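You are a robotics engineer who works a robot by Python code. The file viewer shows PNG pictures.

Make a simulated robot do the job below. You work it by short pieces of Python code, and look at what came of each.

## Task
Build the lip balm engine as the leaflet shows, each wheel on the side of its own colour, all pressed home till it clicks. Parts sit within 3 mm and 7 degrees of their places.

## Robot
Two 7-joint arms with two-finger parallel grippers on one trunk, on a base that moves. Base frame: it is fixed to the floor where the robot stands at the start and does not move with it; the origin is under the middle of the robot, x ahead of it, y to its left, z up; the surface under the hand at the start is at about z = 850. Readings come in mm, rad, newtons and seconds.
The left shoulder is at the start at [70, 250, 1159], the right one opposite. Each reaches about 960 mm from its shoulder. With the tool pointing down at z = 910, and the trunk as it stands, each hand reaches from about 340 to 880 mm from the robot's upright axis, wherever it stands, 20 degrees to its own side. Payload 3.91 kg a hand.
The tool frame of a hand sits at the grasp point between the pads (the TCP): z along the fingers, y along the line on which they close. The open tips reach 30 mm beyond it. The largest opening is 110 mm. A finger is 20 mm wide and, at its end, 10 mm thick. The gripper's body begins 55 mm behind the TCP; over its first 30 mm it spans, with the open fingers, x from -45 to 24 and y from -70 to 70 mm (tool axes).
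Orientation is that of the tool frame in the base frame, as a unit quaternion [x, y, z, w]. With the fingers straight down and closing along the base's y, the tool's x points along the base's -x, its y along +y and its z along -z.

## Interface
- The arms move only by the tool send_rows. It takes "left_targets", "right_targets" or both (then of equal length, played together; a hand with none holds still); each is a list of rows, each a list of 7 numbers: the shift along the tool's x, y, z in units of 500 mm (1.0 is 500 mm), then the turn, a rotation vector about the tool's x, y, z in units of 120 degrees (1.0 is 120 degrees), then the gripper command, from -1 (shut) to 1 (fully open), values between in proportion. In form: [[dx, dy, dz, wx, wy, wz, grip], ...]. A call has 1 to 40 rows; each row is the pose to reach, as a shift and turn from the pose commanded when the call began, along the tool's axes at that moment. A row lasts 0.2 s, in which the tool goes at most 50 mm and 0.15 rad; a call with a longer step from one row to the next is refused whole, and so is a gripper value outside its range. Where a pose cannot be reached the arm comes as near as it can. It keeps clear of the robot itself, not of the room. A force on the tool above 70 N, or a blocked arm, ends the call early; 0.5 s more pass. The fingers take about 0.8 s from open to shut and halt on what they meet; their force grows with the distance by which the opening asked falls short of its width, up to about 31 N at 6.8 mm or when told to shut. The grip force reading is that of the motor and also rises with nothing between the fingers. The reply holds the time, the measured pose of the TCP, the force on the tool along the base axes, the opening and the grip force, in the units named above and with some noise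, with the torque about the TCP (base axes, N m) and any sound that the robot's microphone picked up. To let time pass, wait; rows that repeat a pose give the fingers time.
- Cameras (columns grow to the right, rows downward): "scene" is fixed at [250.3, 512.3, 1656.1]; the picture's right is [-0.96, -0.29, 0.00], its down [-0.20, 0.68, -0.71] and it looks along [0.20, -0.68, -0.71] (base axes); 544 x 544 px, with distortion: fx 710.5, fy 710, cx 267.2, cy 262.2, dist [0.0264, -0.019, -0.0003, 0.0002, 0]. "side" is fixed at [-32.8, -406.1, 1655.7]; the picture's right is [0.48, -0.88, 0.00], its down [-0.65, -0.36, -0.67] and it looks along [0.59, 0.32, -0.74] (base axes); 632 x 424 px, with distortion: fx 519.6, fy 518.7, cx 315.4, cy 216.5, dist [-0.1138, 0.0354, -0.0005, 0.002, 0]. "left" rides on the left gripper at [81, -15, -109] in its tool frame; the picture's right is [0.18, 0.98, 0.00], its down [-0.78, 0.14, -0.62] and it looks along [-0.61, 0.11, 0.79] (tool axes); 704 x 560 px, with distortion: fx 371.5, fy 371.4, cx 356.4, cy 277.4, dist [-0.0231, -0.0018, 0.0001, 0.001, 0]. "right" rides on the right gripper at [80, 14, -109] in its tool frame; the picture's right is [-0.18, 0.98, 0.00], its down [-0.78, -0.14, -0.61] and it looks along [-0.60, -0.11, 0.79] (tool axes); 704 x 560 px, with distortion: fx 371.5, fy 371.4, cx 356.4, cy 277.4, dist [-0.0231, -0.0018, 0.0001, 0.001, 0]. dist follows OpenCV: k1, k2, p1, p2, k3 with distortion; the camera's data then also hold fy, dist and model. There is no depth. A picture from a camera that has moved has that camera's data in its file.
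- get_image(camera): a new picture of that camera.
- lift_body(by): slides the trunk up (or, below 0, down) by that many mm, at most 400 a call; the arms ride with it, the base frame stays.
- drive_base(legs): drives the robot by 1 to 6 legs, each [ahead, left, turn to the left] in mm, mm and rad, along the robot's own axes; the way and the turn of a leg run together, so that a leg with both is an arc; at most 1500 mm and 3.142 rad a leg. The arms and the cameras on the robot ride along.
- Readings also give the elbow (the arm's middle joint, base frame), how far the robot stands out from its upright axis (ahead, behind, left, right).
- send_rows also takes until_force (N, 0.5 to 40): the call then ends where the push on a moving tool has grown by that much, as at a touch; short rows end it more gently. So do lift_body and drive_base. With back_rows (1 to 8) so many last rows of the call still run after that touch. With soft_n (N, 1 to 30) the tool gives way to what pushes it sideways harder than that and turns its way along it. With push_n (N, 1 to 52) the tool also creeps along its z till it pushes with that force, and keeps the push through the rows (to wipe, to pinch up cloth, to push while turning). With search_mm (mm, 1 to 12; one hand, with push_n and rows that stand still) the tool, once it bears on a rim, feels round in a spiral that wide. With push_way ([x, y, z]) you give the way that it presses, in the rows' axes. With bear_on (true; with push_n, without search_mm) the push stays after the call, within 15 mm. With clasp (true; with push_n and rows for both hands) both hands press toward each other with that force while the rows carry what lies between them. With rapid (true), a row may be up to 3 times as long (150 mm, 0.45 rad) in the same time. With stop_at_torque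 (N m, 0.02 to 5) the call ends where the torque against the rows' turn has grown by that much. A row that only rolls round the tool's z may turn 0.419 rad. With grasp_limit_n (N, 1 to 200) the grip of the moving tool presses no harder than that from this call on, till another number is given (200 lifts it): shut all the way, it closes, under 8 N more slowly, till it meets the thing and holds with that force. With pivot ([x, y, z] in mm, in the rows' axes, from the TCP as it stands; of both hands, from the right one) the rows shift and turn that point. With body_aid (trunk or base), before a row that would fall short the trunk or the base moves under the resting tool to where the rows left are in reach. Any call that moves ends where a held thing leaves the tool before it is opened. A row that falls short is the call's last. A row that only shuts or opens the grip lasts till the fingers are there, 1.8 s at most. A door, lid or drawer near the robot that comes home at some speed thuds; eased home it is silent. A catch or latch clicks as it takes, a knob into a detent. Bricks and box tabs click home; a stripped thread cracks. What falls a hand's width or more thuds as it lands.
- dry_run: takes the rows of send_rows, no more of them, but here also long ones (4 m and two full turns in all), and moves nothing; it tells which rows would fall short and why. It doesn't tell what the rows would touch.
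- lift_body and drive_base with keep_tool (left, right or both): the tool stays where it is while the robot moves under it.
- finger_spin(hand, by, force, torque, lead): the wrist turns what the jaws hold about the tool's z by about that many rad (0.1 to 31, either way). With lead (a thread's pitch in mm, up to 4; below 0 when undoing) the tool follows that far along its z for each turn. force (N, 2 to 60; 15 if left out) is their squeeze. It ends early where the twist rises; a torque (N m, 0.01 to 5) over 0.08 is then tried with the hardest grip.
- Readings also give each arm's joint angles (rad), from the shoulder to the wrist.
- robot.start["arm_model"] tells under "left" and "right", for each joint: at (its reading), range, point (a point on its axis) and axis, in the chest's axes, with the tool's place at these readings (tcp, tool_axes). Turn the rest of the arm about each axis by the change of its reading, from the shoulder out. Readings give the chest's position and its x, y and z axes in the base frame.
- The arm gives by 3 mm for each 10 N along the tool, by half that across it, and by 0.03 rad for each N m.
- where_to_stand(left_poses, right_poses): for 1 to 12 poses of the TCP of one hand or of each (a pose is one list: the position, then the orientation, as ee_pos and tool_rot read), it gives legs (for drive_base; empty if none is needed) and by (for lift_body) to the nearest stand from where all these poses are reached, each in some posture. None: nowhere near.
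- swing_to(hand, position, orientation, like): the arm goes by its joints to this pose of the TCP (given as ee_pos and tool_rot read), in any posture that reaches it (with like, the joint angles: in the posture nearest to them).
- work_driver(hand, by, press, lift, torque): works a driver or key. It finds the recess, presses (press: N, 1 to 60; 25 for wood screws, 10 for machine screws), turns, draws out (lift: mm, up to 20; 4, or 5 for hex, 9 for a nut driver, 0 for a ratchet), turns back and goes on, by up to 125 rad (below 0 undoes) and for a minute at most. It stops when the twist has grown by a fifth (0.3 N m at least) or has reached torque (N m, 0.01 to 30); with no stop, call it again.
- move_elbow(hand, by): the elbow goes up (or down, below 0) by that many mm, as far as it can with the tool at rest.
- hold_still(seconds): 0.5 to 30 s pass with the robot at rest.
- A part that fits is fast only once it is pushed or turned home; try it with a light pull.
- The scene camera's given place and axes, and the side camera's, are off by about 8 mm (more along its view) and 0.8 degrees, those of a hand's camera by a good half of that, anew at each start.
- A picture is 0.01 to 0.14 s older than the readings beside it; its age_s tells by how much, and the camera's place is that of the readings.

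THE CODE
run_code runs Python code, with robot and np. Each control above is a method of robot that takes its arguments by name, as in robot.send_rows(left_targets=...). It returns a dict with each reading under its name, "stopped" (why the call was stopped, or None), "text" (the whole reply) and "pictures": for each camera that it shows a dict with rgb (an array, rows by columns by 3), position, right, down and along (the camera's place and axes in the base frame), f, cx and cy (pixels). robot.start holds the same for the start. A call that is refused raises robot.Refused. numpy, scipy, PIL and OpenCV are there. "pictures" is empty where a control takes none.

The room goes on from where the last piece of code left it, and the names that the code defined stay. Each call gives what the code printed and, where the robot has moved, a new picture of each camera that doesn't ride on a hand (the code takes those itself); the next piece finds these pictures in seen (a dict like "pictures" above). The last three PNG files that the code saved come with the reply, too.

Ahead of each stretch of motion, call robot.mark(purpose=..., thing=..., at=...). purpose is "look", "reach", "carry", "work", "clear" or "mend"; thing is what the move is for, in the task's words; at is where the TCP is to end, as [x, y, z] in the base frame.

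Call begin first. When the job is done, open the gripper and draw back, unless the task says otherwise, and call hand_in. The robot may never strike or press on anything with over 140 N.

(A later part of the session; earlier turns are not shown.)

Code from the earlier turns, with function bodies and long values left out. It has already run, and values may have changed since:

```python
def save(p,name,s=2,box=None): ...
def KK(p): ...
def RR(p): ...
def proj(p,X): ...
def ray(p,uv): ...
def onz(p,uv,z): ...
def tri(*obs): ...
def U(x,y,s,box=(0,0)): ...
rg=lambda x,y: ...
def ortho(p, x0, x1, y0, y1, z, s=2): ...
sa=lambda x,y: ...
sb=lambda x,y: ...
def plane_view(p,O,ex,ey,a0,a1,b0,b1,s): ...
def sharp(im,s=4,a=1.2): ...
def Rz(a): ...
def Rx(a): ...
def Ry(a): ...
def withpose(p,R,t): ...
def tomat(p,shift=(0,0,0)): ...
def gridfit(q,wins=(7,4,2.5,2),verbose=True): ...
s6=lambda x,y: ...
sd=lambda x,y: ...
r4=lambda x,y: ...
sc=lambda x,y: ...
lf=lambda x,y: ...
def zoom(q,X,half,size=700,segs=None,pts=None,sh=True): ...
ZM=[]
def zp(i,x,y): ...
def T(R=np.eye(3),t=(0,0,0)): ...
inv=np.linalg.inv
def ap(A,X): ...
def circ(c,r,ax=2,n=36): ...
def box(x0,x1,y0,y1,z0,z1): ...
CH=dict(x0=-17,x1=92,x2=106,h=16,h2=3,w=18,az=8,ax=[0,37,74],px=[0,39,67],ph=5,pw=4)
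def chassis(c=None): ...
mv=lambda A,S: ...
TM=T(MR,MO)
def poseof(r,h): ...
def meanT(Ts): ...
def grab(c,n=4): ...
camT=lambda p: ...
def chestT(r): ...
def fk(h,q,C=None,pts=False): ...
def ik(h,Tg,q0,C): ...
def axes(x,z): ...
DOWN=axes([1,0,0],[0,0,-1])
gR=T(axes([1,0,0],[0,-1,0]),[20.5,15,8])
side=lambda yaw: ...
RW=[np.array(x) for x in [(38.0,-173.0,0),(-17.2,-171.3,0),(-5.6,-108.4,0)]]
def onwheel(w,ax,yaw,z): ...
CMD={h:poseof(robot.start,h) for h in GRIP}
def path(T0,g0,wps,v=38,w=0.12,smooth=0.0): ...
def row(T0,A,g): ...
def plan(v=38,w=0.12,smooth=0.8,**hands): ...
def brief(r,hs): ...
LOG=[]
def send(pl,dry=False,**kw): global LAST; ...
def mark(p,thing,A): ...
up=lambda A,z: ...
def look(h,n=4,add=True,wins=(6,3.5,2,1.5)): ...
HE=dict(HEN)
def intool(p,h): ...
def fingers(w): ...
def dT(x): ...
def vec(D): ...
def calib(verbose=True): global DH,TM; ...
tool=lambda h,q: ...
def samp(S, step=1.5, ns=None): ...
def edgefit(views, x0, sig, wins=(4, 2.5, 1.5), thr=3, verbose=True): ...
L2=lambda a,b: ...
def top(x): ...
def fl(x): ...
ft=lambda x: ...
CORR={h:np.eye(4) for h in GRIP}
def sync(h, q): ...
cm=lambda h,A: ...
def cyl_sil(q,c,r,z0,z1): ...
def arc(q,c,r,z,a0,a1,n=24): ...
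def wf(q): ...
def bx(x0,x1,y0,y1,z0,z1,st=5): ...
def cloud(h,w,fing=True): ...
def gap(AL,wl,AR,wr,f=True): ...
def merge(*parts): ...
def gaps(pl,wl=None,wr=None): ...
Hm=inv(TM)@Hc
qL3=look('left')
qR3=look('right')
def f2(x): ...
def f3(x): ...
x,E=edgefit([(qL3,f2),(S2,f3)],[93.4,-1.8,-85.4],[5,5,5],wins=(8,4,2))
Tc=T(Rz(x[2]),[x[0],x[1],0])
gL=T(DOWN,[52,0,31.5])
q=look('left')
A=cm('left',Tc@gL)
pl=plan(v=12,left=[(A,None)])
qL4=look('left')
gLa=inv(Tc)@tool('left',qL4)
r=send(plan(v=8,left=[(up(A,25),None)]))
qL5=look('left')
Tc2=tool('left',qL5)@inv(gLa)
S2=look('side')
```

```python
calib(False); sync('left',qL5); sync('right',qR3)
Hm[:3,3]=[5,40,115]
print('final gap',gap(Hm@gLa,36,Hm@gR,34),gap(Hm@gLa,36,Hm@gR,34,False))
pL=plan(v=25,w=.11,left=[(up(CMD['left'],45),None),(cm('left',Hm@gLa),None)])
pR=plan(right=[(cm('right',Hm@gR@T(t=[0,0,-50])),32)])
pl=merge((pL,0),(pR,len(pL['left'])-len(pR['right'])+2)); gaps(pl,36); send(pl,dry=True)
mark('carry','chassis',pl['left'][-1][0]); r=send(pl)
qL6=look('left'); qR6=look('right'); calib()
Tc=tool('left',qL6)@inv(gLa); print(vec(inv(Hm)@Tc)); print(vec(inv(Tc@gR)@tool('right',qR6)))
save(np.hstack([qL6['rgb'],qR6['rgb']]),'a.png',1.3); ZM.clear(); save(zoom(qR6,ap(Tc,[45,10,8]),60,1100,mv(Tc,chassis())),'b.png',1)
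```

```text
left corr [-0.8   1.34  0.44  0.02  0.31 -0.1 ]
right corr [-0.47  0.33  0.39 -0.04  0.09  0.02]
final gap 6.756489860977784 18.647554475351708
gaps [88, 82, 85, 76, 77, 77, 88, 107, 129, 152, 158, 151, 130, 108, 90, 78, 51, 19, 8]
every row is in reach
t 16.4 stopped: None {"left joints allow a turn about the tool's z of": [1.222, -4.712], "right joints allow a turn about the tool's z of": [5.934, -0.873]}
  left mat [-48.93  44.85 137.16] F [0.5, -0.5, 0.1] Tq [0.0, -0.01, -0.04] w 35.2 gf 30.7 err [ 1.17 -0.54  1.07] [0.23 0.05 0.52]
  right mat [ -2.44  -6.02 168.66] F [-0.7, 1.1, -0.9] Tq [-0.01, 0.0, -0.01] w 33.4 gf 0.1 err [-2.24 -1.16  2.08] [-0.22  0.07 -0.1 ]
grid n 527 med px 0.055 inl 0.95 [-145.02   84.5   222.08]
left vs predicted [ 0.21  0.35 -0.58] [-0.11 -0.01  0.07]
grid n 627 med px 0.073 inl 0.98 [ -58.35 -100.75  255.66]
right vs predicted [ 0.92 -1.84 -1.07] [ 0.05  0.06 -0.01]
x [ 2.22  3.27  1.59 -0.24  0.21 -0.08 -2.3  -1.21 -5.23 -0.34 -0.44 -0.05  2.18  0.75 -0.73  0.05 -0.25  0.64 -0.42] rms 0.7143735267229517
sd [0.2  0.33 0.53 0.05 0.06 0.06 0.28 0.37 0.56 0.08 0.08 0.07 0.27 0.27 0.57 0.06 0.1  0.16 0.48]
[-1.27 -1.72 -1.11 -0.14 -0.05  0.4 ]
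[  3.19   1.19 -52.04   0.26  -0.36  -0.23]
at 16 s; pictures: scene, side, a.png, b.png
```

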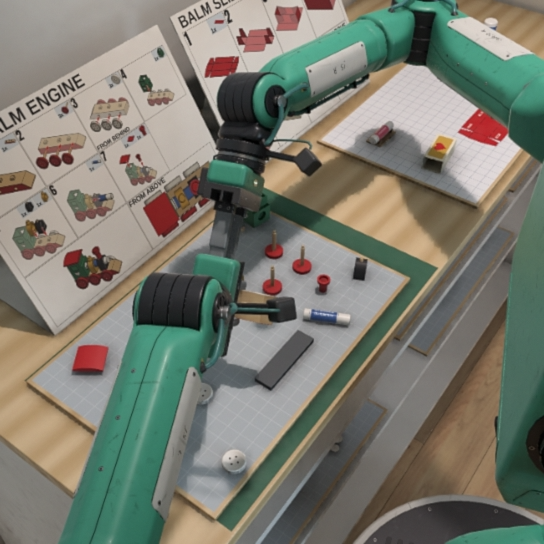

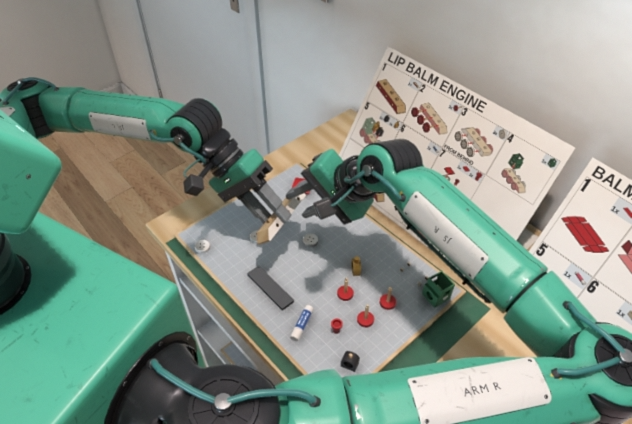

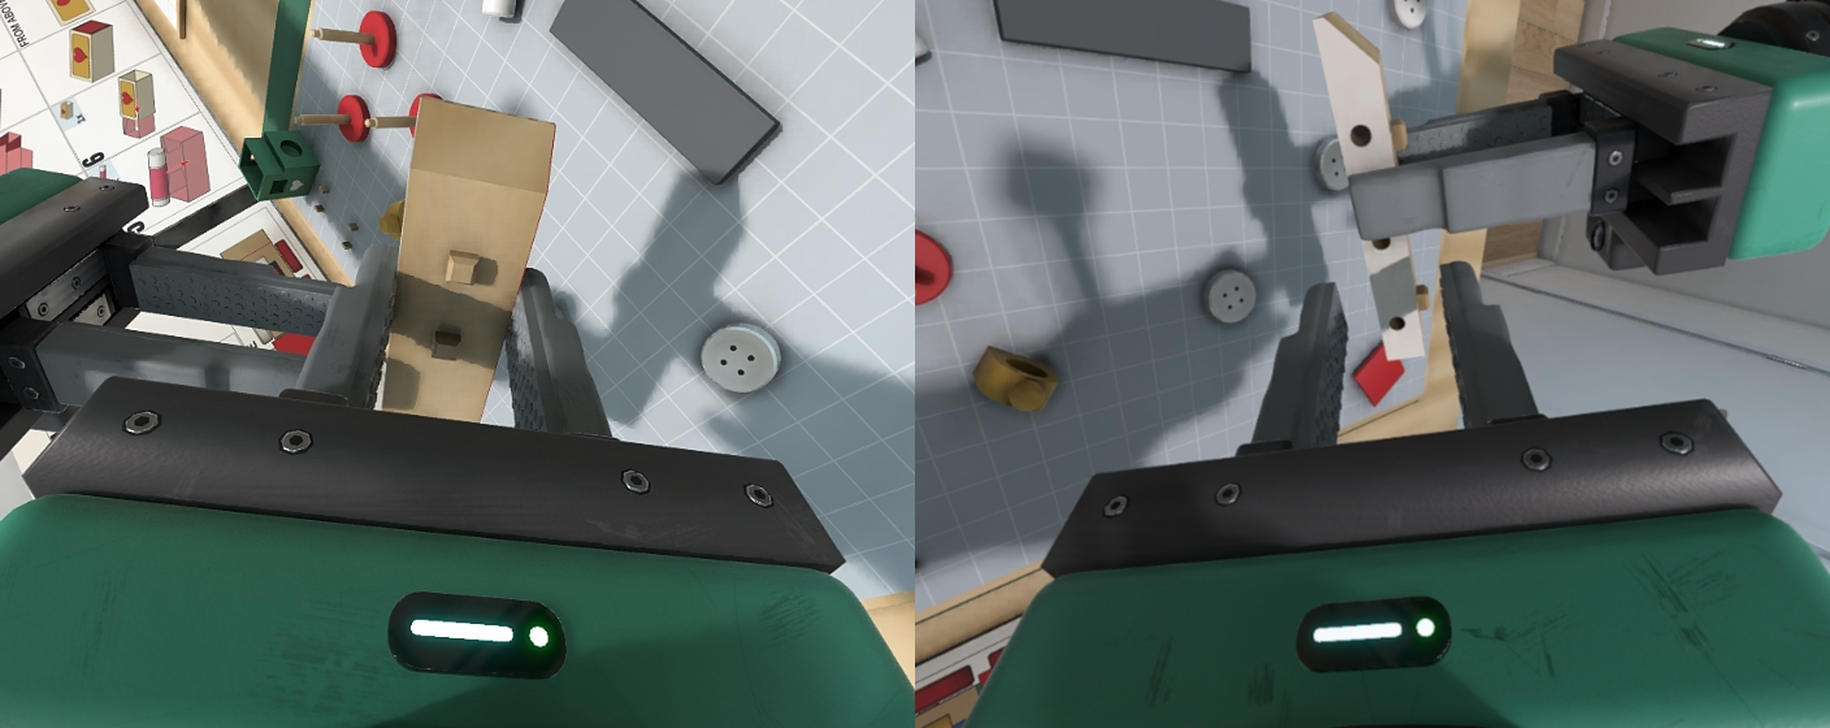

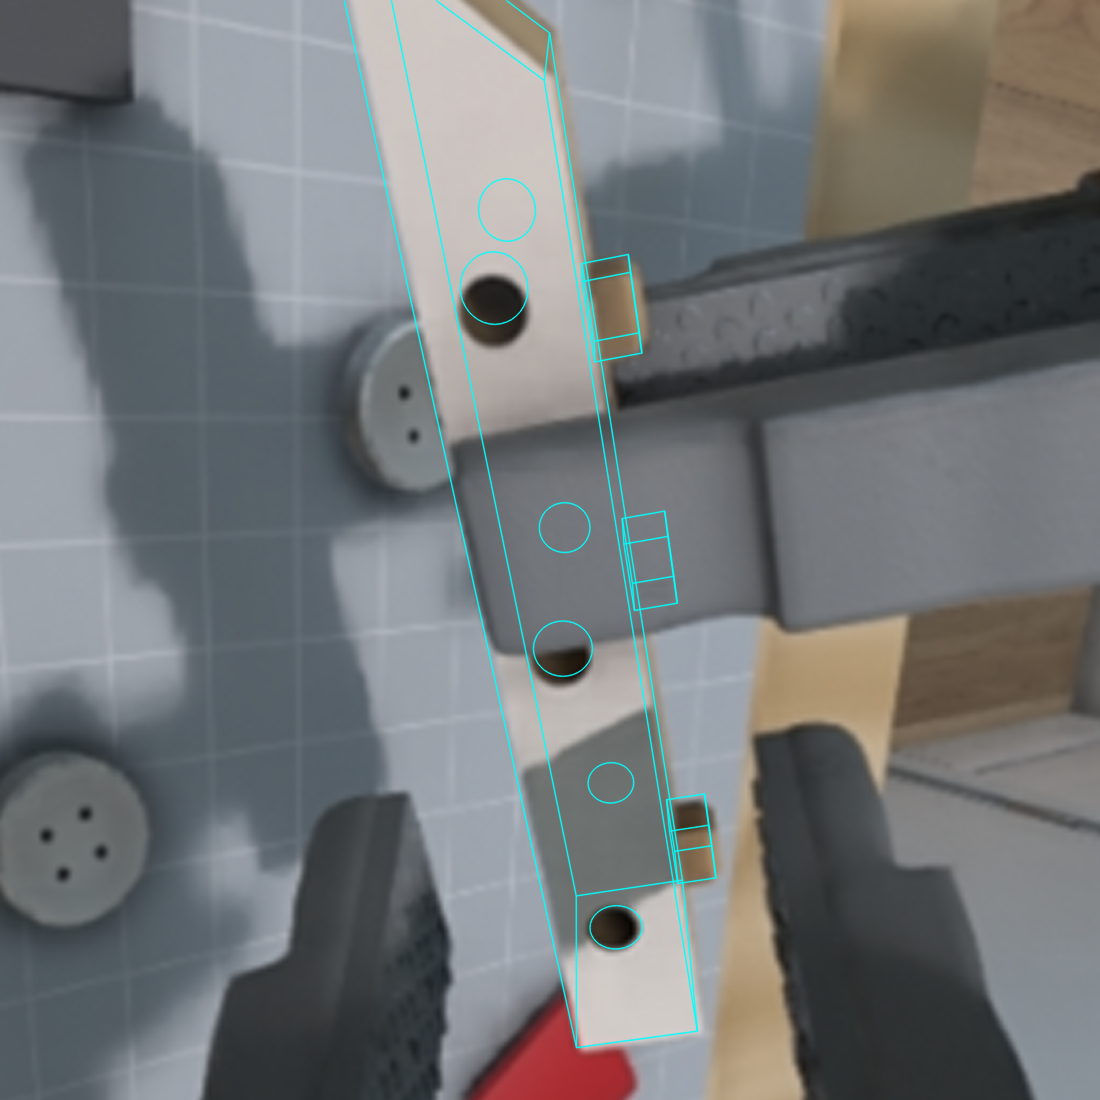

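```python
CH.update(x0=-18,h=16,ax=[0,36,72],w=18.2,h2=1.5)
def carc(c,r,a0,a1,ax=1,n=20):
    a=np.radians(np.linspace(a0,a1,n)); o=np.zeros((n,3)); i,j=[(1,2),(0,2),(0,1)][ax]; o[:,i]=r*np.cos(a);o[:,j]=r*np.sin(a); return o+np.array(c)
def fR(x):
    az,rr,sp,h=x[6:10]; w=18.2
    return mv(Tc@dT(x),[L2([-17,w,0],[30,w,0]),L2([64,w,0],[102,w,0]),L2([-18,w,1],[-18,w,15]),L2([74,-18,h],[88,-18,h]),L2([72,w,h],[88,w,h]),carc([0,w,az],rr,0,380),carc([2*sp,w,az],rr,0,380),carc([sp,w,az],rr,110,250,n=10)])
def fL(x):
    h=x[9]; return mv(Tc@dT(x),[L2([15,-18.2,h],[88,-18.2,h]),L2([15,18.2,h],[88,18.2,h]),L2([104,-17,1],[104,17,1])])
x,E=edgefit([(qR6,fR),(qL6,fL)],[0]*6+[8,3.2,36,16],[2]*6+[1,.5,.5,.3],wins=(3,2,1.5))
Tc=Tc@dT(x); gLa=inv(Tc)@tool('left',qL6); print(vec(inv(gL)@gLa)); print(vec(inv(Tc@gR)@tool('right',qR6)))
ZM.clear(); save(np.hstack([zoom(q,ap(Tc,[55,0,8]),62,900,mv(Tc,chassis()),e) for q,e in zip((qR6,qL6),E)]),'b.png',1)
save(np.hstack([zoom(intool(qR6,'right'),[0,0,20],35,900,fingers(33.4))]),'a.png',1)
```

```text
fit [-0.09  0.45  0.09  1.67  0.04 -0.04  7.    3.2  36.09 16.  ] sd [0.04 0.07 0.07 0.19 0.04 0.06 0.05 0.03 0.03 0.06] n [128, 114] med 0.19
[-0.68 -0.5  -0.05 -1.55 -0.05 -0.12]
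[  3.23  -0.82 -51.84  -1.41  -0.33  -0.19]
at 16 s; pictures: b.png, a.png
```

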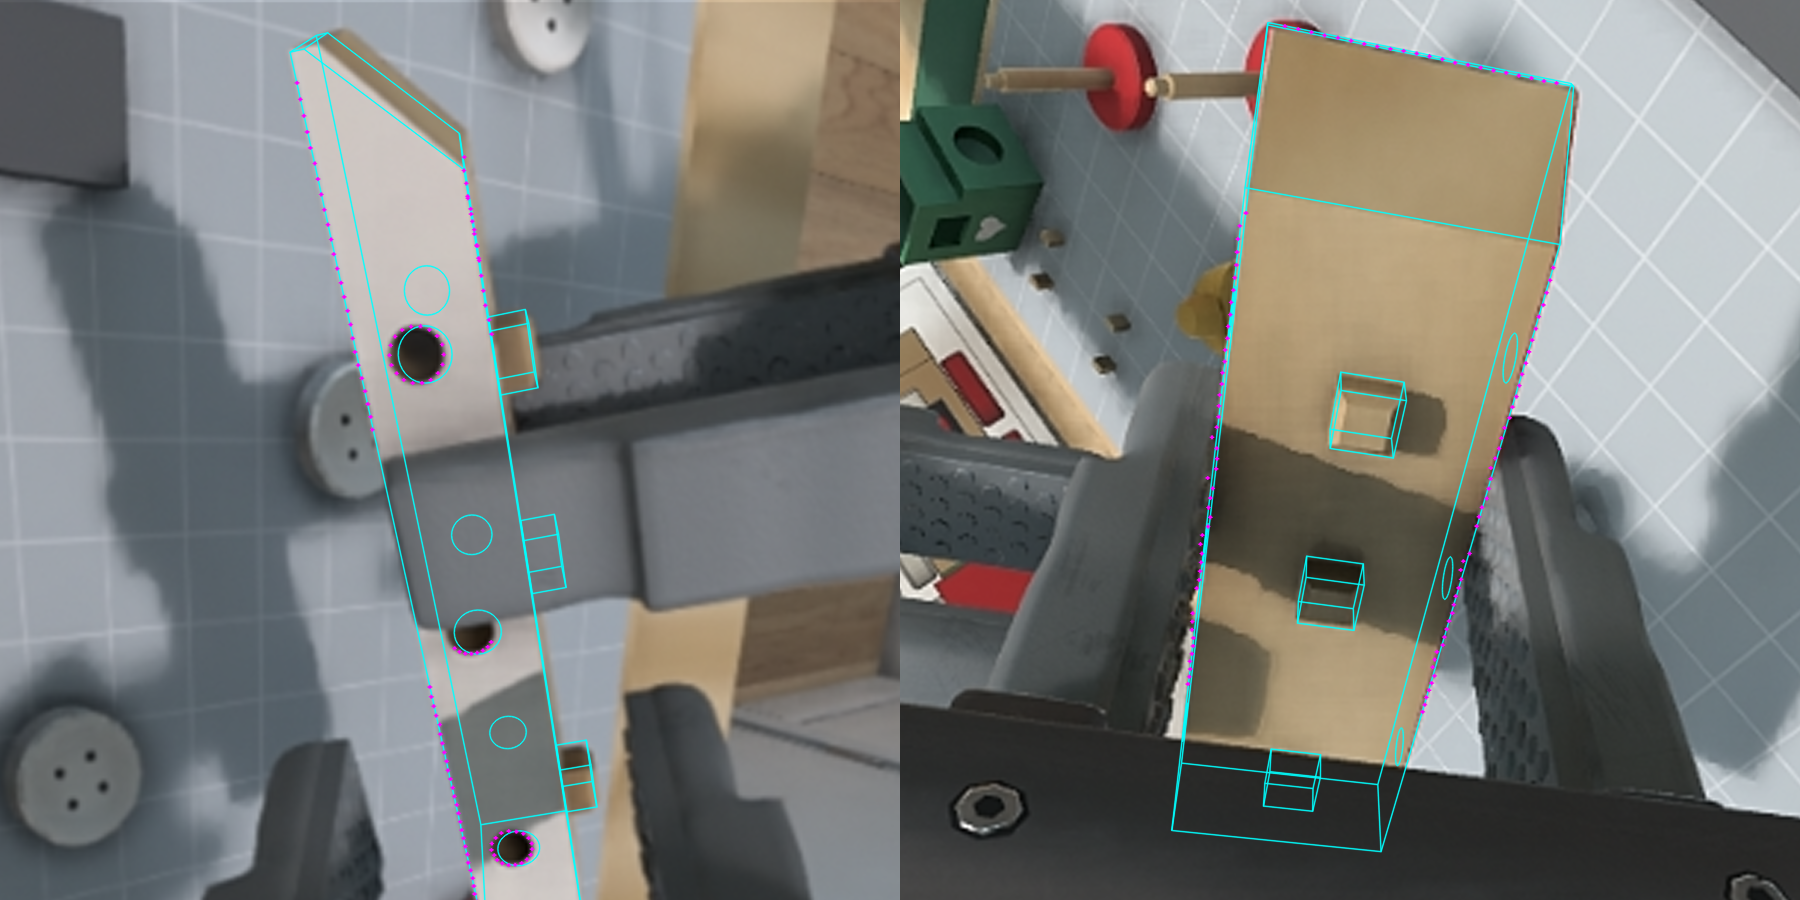

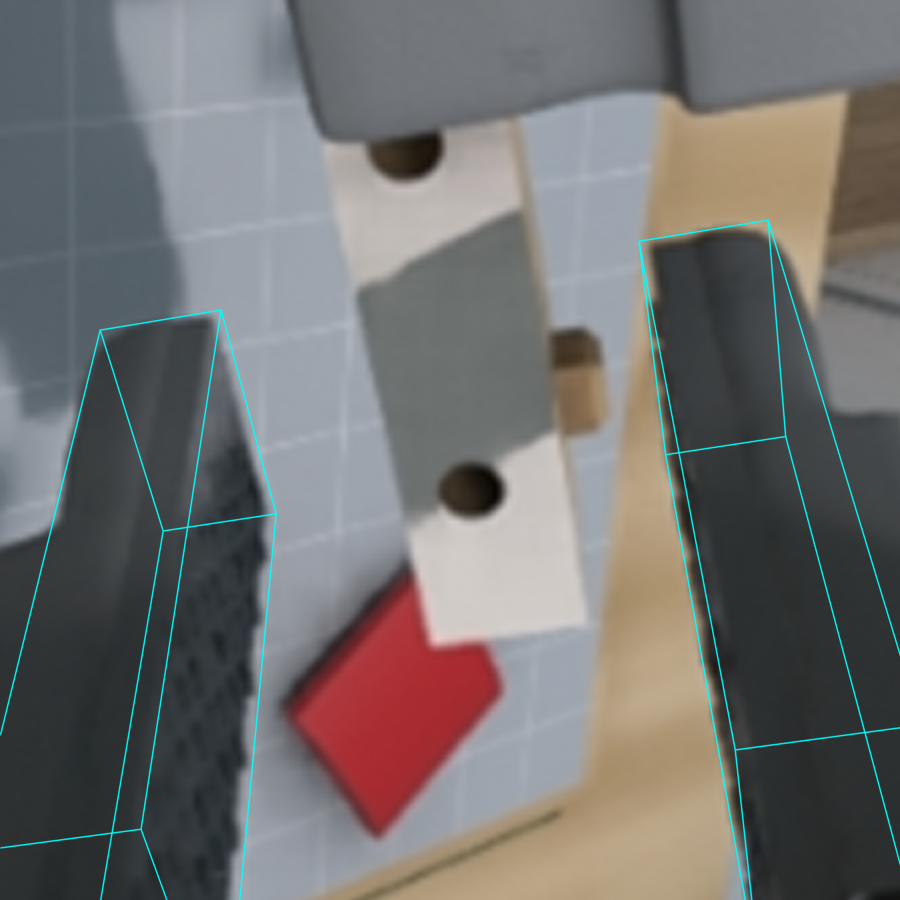

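```python
Tc=Tc@inv(dT(x))
def fR(x):
    az,rr,sp,h=x[6:10]; w=18.2
    return mv(Tc@dT(x),[L2([-17,w,0],[30,w,0]),L2([64,w,0],[102,w,0]),L2([-18,w,1],[-18,w,15]),L2([72,w,h],[88,w,h]),carc([0,w,az],rr,0,380),carc([2*sp,w,az],rr,0,380),carc([sp,w,az],rr,110,250,n=10)])
x,E=edgefit([(qR6,fR),(qL6,fL)],[0]*6+[7.5,3.2,36,16],[2,2,2,.05,2,2]+[1,.5,.5,.3],wins=(3,2,1.5))
Tc=Tc@dT(x); gLa=inv(Tc)@tool('left',qL6); print(vec(inv(gL)@gLa)); CH['az']=7.0
gR=T(axes([1,0,0],[0,-1,0]),[20,14.5,8])
sync('right',qR6); sync('left',qL6)
A=cm('right',Tc@gR)
pl=plan(v=14,smooth=.4,right=[(A@T(t=[0,0,-40]),28),(A,26)]); gaps(pl,36); send(pl,dry=True)
mark('reach','chassis',A); r=send(pl)
qR7=look('right'); qL7=look('left'); Tc=tool('left',qL7)@inv(gLa); print(vec(inv(Tc@gR)@tool('right',qR7)))
save(np.hstack([qL7['rgb'],qR7['rgb']]),'a.png',1.3); ZM.clear(); save(zoom(qR7,ap(Tc,[45,10,8]),60,1100,mv(Tc,chassis())),'b.png',1)
```

```text
fit [-0.03  0.15  0.57  0.01  0.03 -0.06  7.02  3.2  36.04 16.01] sd [0.03 0.06 0.05 0.03 0.04 0.06 0.05 0.03 0.03 0.06] n [119, 108] med 0.15
[-0.73  0.09  0.44  0.12 -0.05 -0.14]
right corr [-2.03 -0.19  1.35 -0.16  0.06  0.19]
left corr [ 0.39  0.51 -0.04  0.17  0.25  0.3 ]
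gaps [10, 11, 9, 9, 9]
every row is in reach
t 17.8 stopped: None {"right joints allow a turn about the tool's z of": [6.109, -0.873]}
  right mat [-10.6   31.72 128.13] F [0.3, 0.0, -0.4] Tq [0.01, -0.01, -0.03] w 27.5 gf 0.1 err [-0.88  0.52 -0.28] [-0.01 -0.32 -0.07]
grid n 436 med px 0.063 inl 0.96 [-66.   -65.54 217.32]
right vs predicted [-0.02  0.3  -1.72] [ 0.1  -0.07  0.  ]
grid n 514 med px 0.048 inl 0.95 [-144.85   84.08  222.1 ]
left vs predicted [ 0.23  0.04 -0.15] [-0.1  -0.01  0.07]
[-0.68 -0.22  0.75 -0.25 -0.08 -0.08]
at 18 s; pictures: scene, side, a.png, b.png
```

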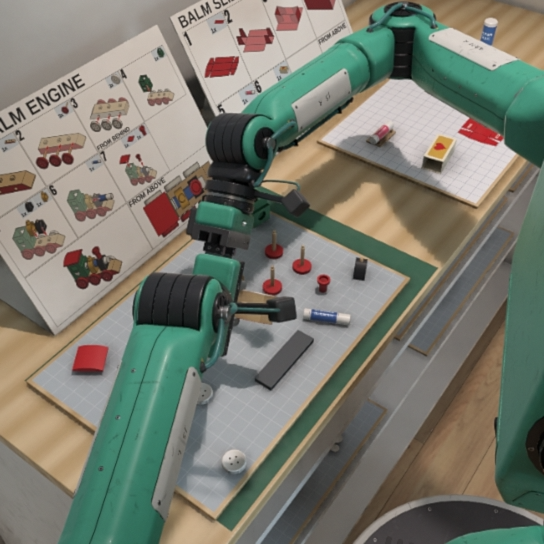

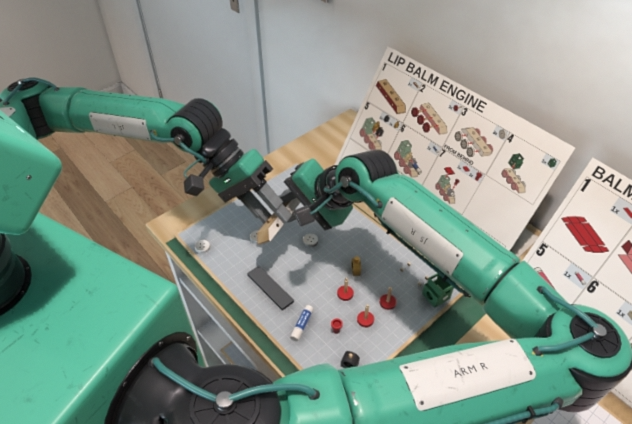

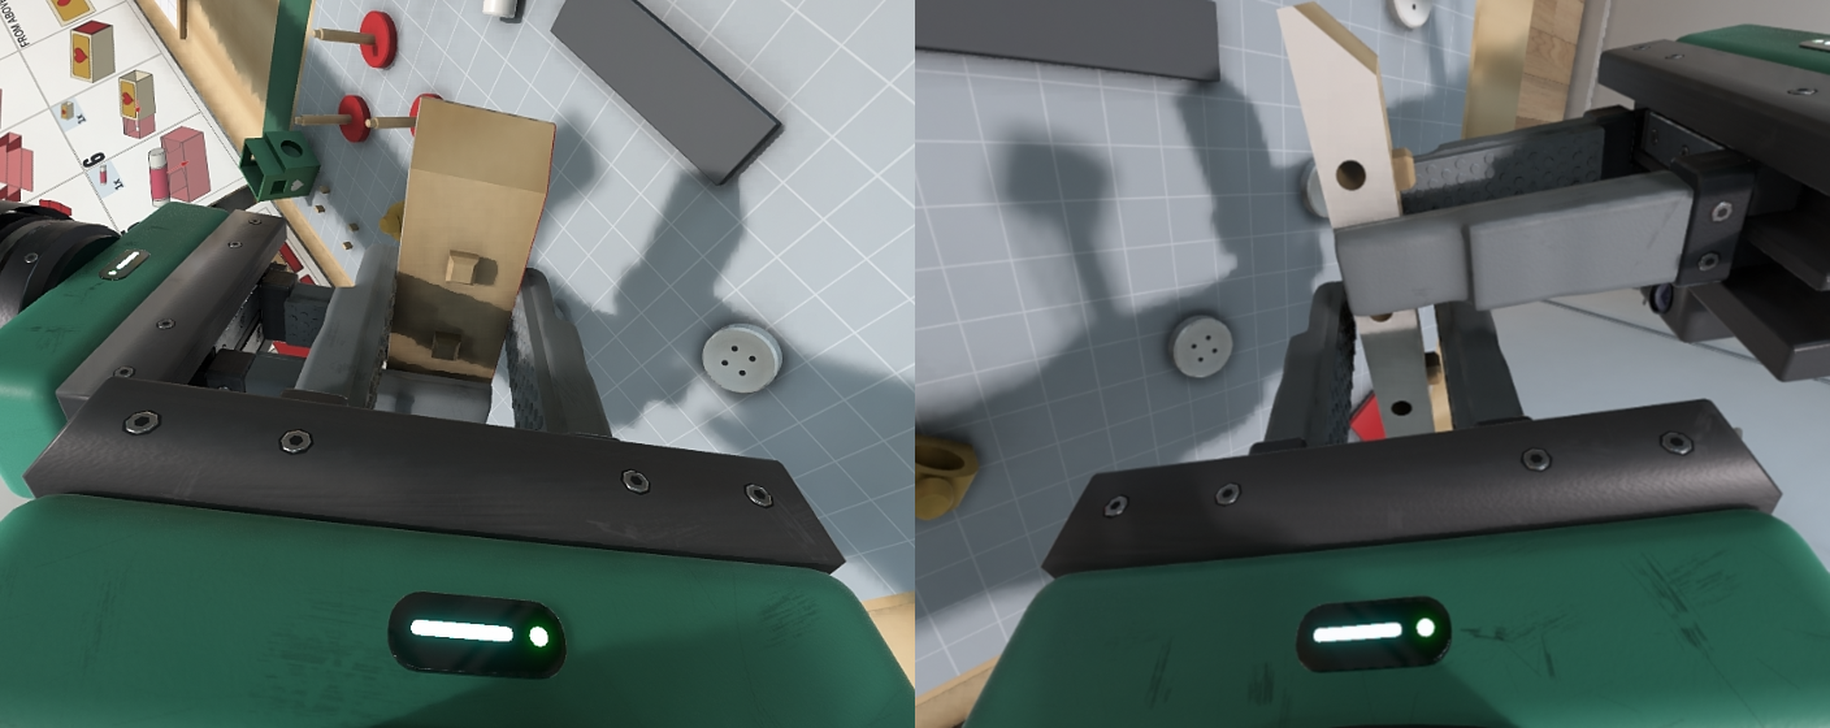

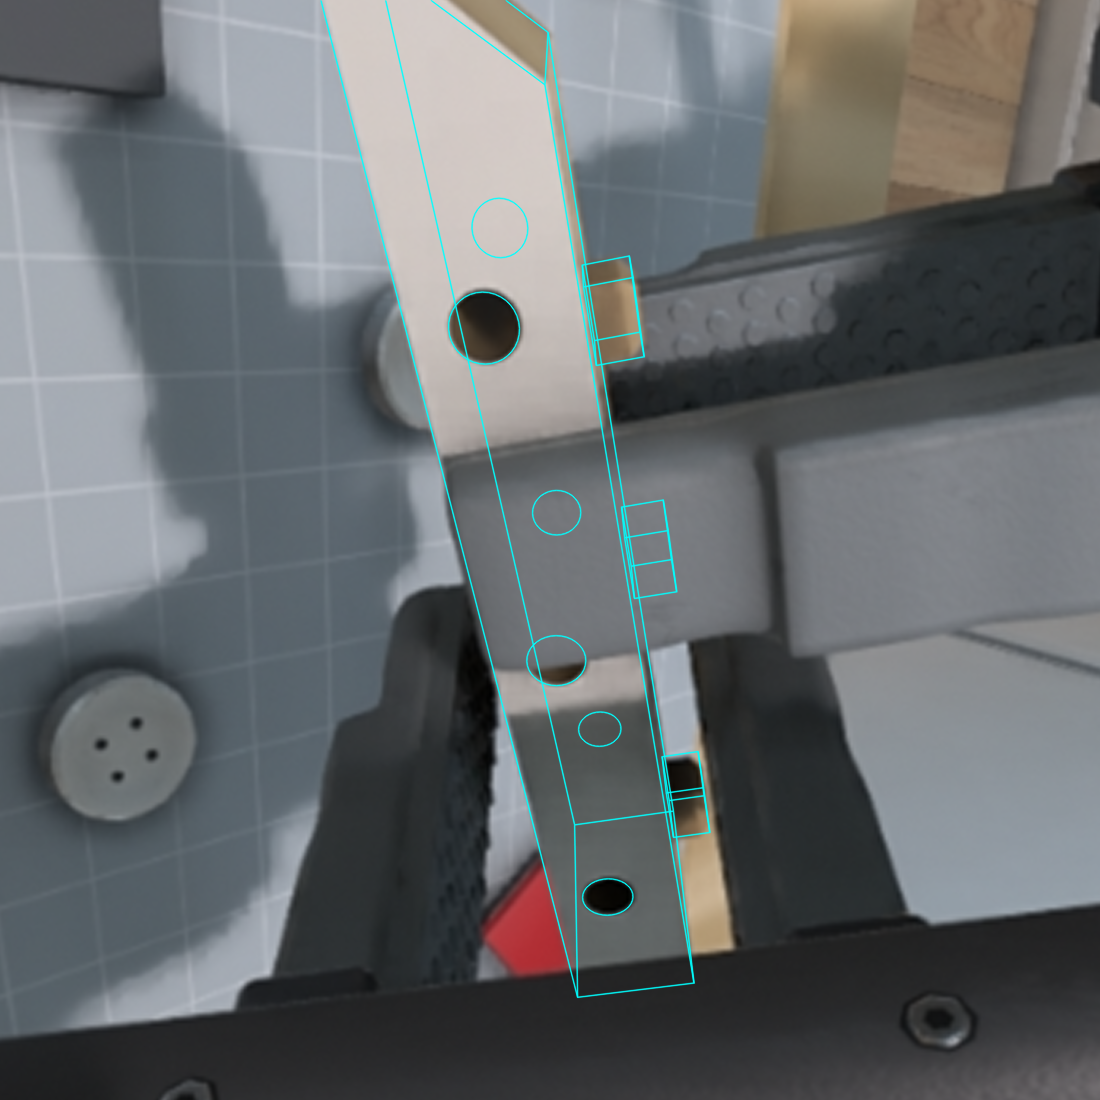

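```python
r=send({'right':[(CMD['right'],0.)]})
assert 12<r['right_width']<17
mark('clear','chassis',CMD['left']@T(t=[0,0,-50]))
r=send({'left':[(CMD['left'],48.)]}); brief(r,['right'])
qR8=look('right'); qL8=look('left'); calib()
def fRh(A,mid=False):
    w=18.2;az=7;rr=3.2;h=16
    return mv(A,[L2([64,w,0],[102,w,0]),L2([68,w,h],[88,w,h]),L2([-10,w,0],[25,w,0]),carc([0,w,az],rr,0,380),carc([72,w,az],rr,0,380),carc([36,w,az],rr,0,380) if mid else carc([36,w,az],rr,130,230,n=8)]+([L2([25,w,0],[64,w,0])] if mid else []))
def fLh(A): return mv(A,[L2([35,-18.2,16],[88,-18.2,16]),L2([35,18.2,16],[88,18.2,16]),L2([104,-17,1],[104,17,1])])
x,E=edgefit([(qR8,lambda x:fRh(Tc@dT(x))),(qL8,lambda x:fLh(Tc@dT(x)))],[0]*6,[2,2,2,.3,2,2],wins=(3,2,1.5))
Tc=Tc@dT(x); gRa=inv(Tc)@tool('right',qR8); print(vec(inv(gR)@gRa)); CinR=inv(camT(qR8))@Tc
ZM.clear(); save(np.hstack([zoom(q,ap(Tc,[55,0,8]),62,900,mv(Tc,chassis()),e) for q,e in zip((qR8,qL8),E)]),'b.png',1)
```

```text
t 18.4 stopped: None {'left_mean force': [0.25, -0.23, -0.5], 'right_mean force': [-0.37, 0.61, 0.15], "right joints allow a turn about the tool's z of": [6.109, -0.873]}
  right mat [-11.19  30.99 129.03] F [-0.2, 0.2, 1.5] Tq [0.01, 0.01, -0.01] w 15.5 gf 30.9 err [-1.68  0.02  0.62] [-0.01 -0.22 -0.02]
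t 19.0 stopped: None {'left_mean force': [0.05, -0.05, -0.39], 'right_mean force': [-0.33, 0.08, -0.23], "left joints allow a turn about the tool's z of": [1.222, -4.712]}
  left mat [-49.37  44.92 135.73] F [-0.9, 0.8, 0.7] Tq [0.0, 0.0, 0.03] w 48.3 gf 0.1 err [ 0.67 -0.24  0.37] [0.12 0.23 0.07]
t 19.0 stopped: None {'left_mean force': [0.05, -0.05, -0.39], 'right_mean force': [-0.33, 0.08, -0.23], "left joints allow a turn about the tool's z of": [1.222, -4.712]}
  right mat [-11.35  31.14 129.03] F [-0.3, 0.1, 0.4] Tq [0.0, -0.01, 0.0] w 15.5 gf 31.1 err [-1.78  0.22  0.62] [-0.01 -0.22 -0.02]
grid n 440 med px 0.062 inl 0.97 [-65.73 -65.9  217.48]
right vs predicted [ 0.03  0.29 -1.66] [ 0.1  -0.09  0.01]
grid n 521 med px 0.062 inl 0.96 [-144.25   85.04  222.09]
left vs predicted [-0.21 -0.93 -0.57] [ 0.06 -0.03  0.03]
x [ 2.23  3.31  1.53 -0.24  0.2  -0.06 -2.25 -1.18 -5.03 -0.32 -0.47 -0.04  2.26  0.82 -0.44  0.03 -0.25  0.62 -0.43] rms 0.7391405512441106
sd [0.18 0.28 0.39 0.05 0.05 0.06 0.24 0.32 0.44 0.07 0.07 0.06 0.25 0.23 0.4  0.05 0.1  0.15 0.43]
fit [ 0.12 -0.25 -0.62  0.11 -0.34 -0.  ] sd [0.03 0.09 0.07 0.16 0.03 0.07] n [95, 84] med 0.18
[-0.72  0.03 -0.05 -0.37 -0.06 -0.39]
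at 19 s; pictures: scene, side, b.png
```

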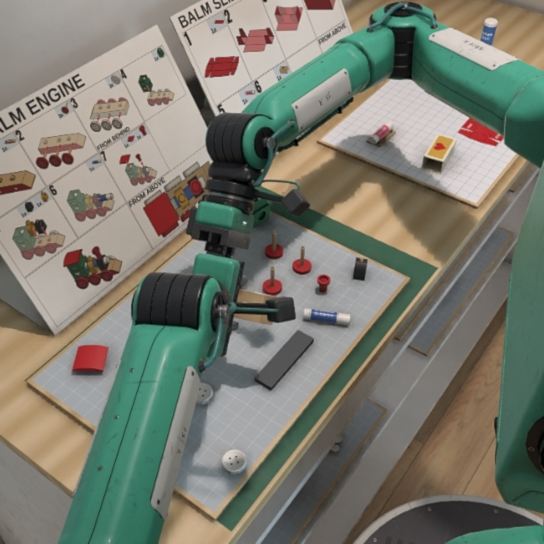

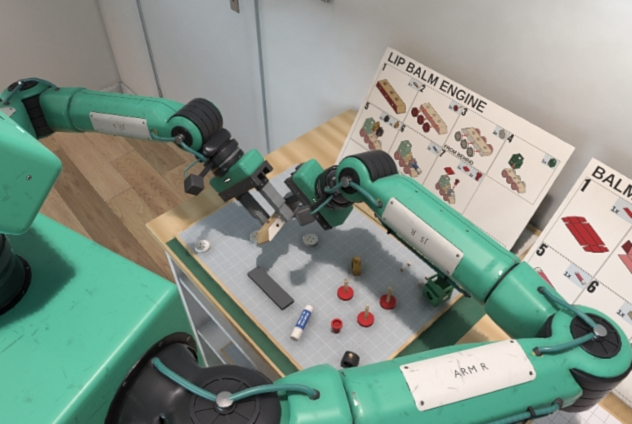

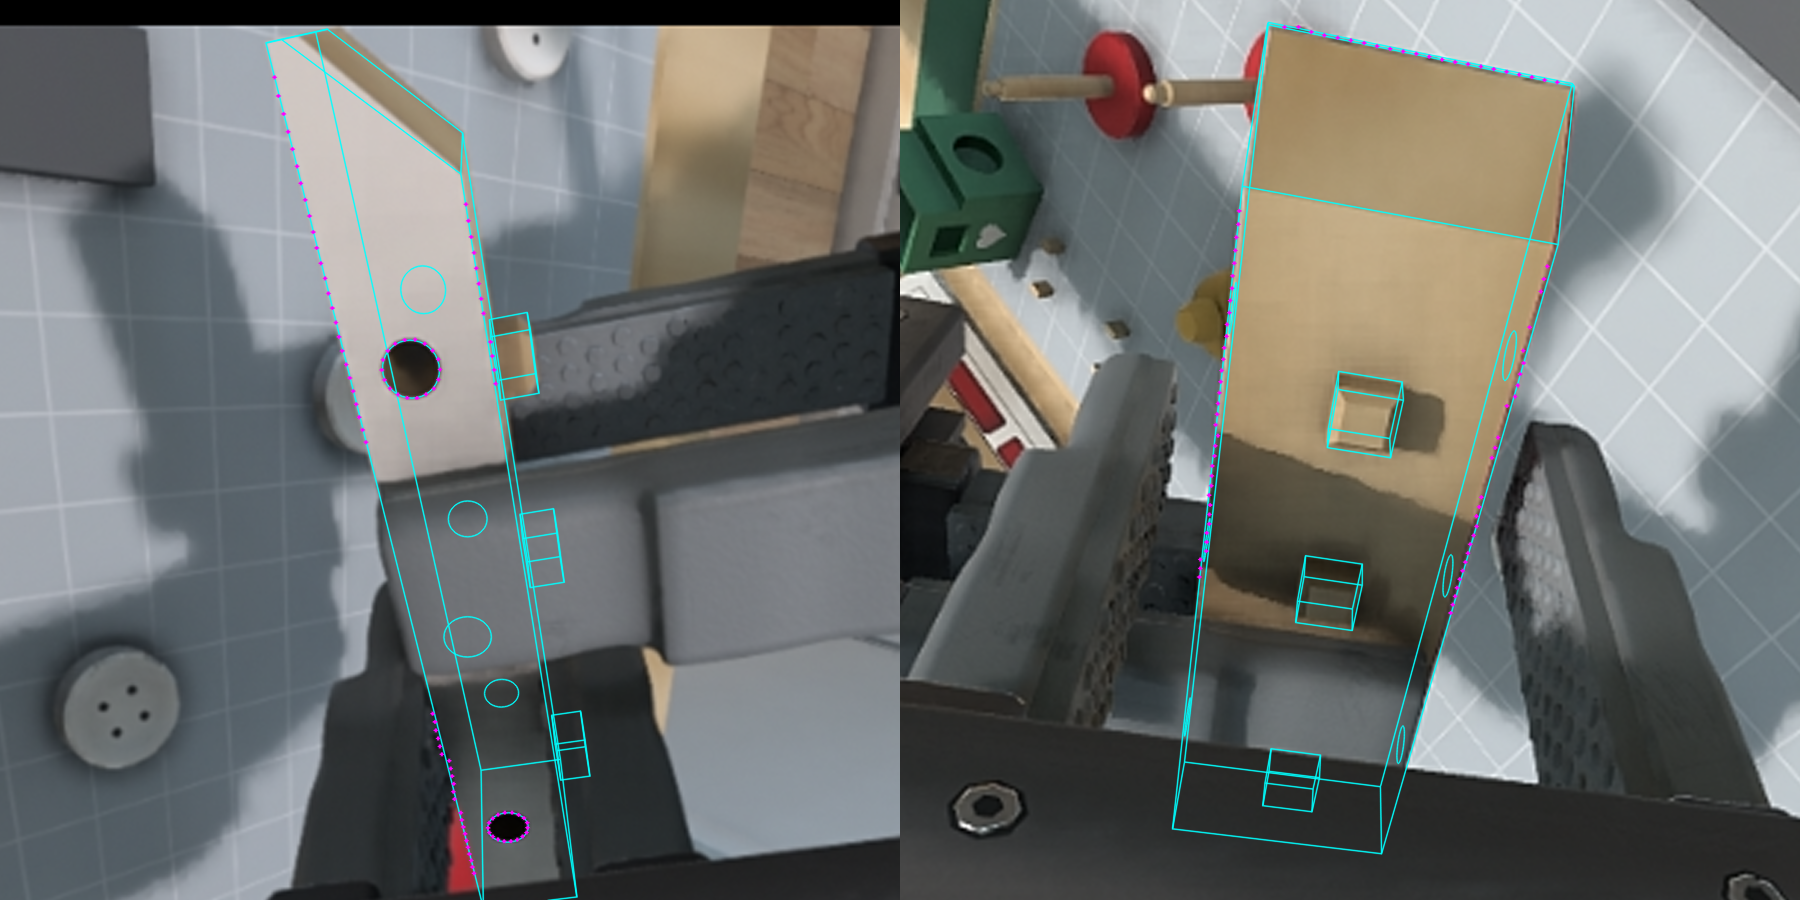

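```python
sync('right',qR8); sync('left',qL8)
TL=tool('left',qL8); B1=TL@T(t=[0,0,-45]); B2=T(Rz(-22)@B1[:3,:3],[-62,85,168])
qq=withpose(qL8,(B2@HE['left'])[:3,:3].T,(B2@HE['left'])[:3,3]); print(proj(qq,[w+[0,0,50] for w in RW]))
pL=plan(v=22,smooth=.4,left=[(cm('left',B1),None),(cm('left',B2),None)])
H1=onwheel(RW[0],0,147,55)
pR=plan(v=28,w=.11,right=[(cm('right',up(H1,30)@gRa),None),(cm('right',H1@gRa),None)])
pl=merge((pL,0),(pR,3)); gaps(pl,None,16); send(pl,dry=True)
cp=np.vstack(chassis()); print([round(ap(inv(TM)@a@inv(CORR['right'])@inv(gRa),cp)[:,2].min()) for a,g in pl['right']])
mark('carry','chassis onto red wheel',pl['right'][-1][0]); r=send(pl)
qR9=look('right'); qL9=look('left'); calib(False)
Tc=camT(qR9)@CinR
save(np.hstack([qL9['rgb'],qR9['rgb']]),'a.png',1.3)
def rwheel(w): return [circ(w+[0,0,z],r) for z,r in [(1,15),(7,15),(8,3),(44.5,3),(49.5,2)]]
ZM.clear(); save(np.hstack([zoom(q,ap(Tc,[40,-20,8]),75,900,mv(Tc,chassis())+rwheel(RW[0])) for q in (qR9,qL9)]),'b.png',1)
print(vec(inv(H1)@Tc))
```

```text
right corr [-1.28  0.32  1.69  0.09  0.16  0.23]
left corr [ 0.72  0.9  -0.19  0.16 -0.15 -0.01]
[[246.06 189.3 ]
 [246.02 137.8 ]
 [283.98 171.45]]
gaps [9, 11, 18, 27, 41, 57, 69, 78, 88, 100, 113, 114, 114, 113, 111, 108]
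every row is in reach
[100, 100, 100, 98, 95, 93, 90, 88, 87, 86, 85, 84, 84, 83, 69, 55]
t 22.7 stopped: None {"left joints allow a turn about the tool's z of": [0.698, -6.283], "right joints allow a turn about the tool's z of": [4.014, -1.92]}
  left mat [-61.83  84.55 168.94] F [0.2, -0.6, -0.5] Tq [-0.02, 0.0, 0.0] w 48.3 gf 0.0 err [ 0.4  -1.47  1.44] [0.17 0.04 0.04]
  right mat [  23.14 -164.14   87.04] F [-0.7, 0.0, -0.6] Tq [-0.01, -0.05, 0.03] w 15.5 gf 31.6 err [-1.16 -1.98  1.18] [-0.03  0.06 -0.14]
grid n 403 med px 0.043 inl 1.00 [ -41.2  -106.92  199.98]
right vs predicted [-1.01  0.93  0.69] [-0.19 -0.04 -0.05]
grid n 1030 med px 0.070 inl 0.96 [-135.03  158.38  254.69]
left vs predicted [ 0.45  1.52 -1.52] [0.01 0.02 0.09]
[-1.36 -0.44 -0.97  0.15 -0.33  0.05]
at 23 s; pictures: scene, side, a.png, b.png
```

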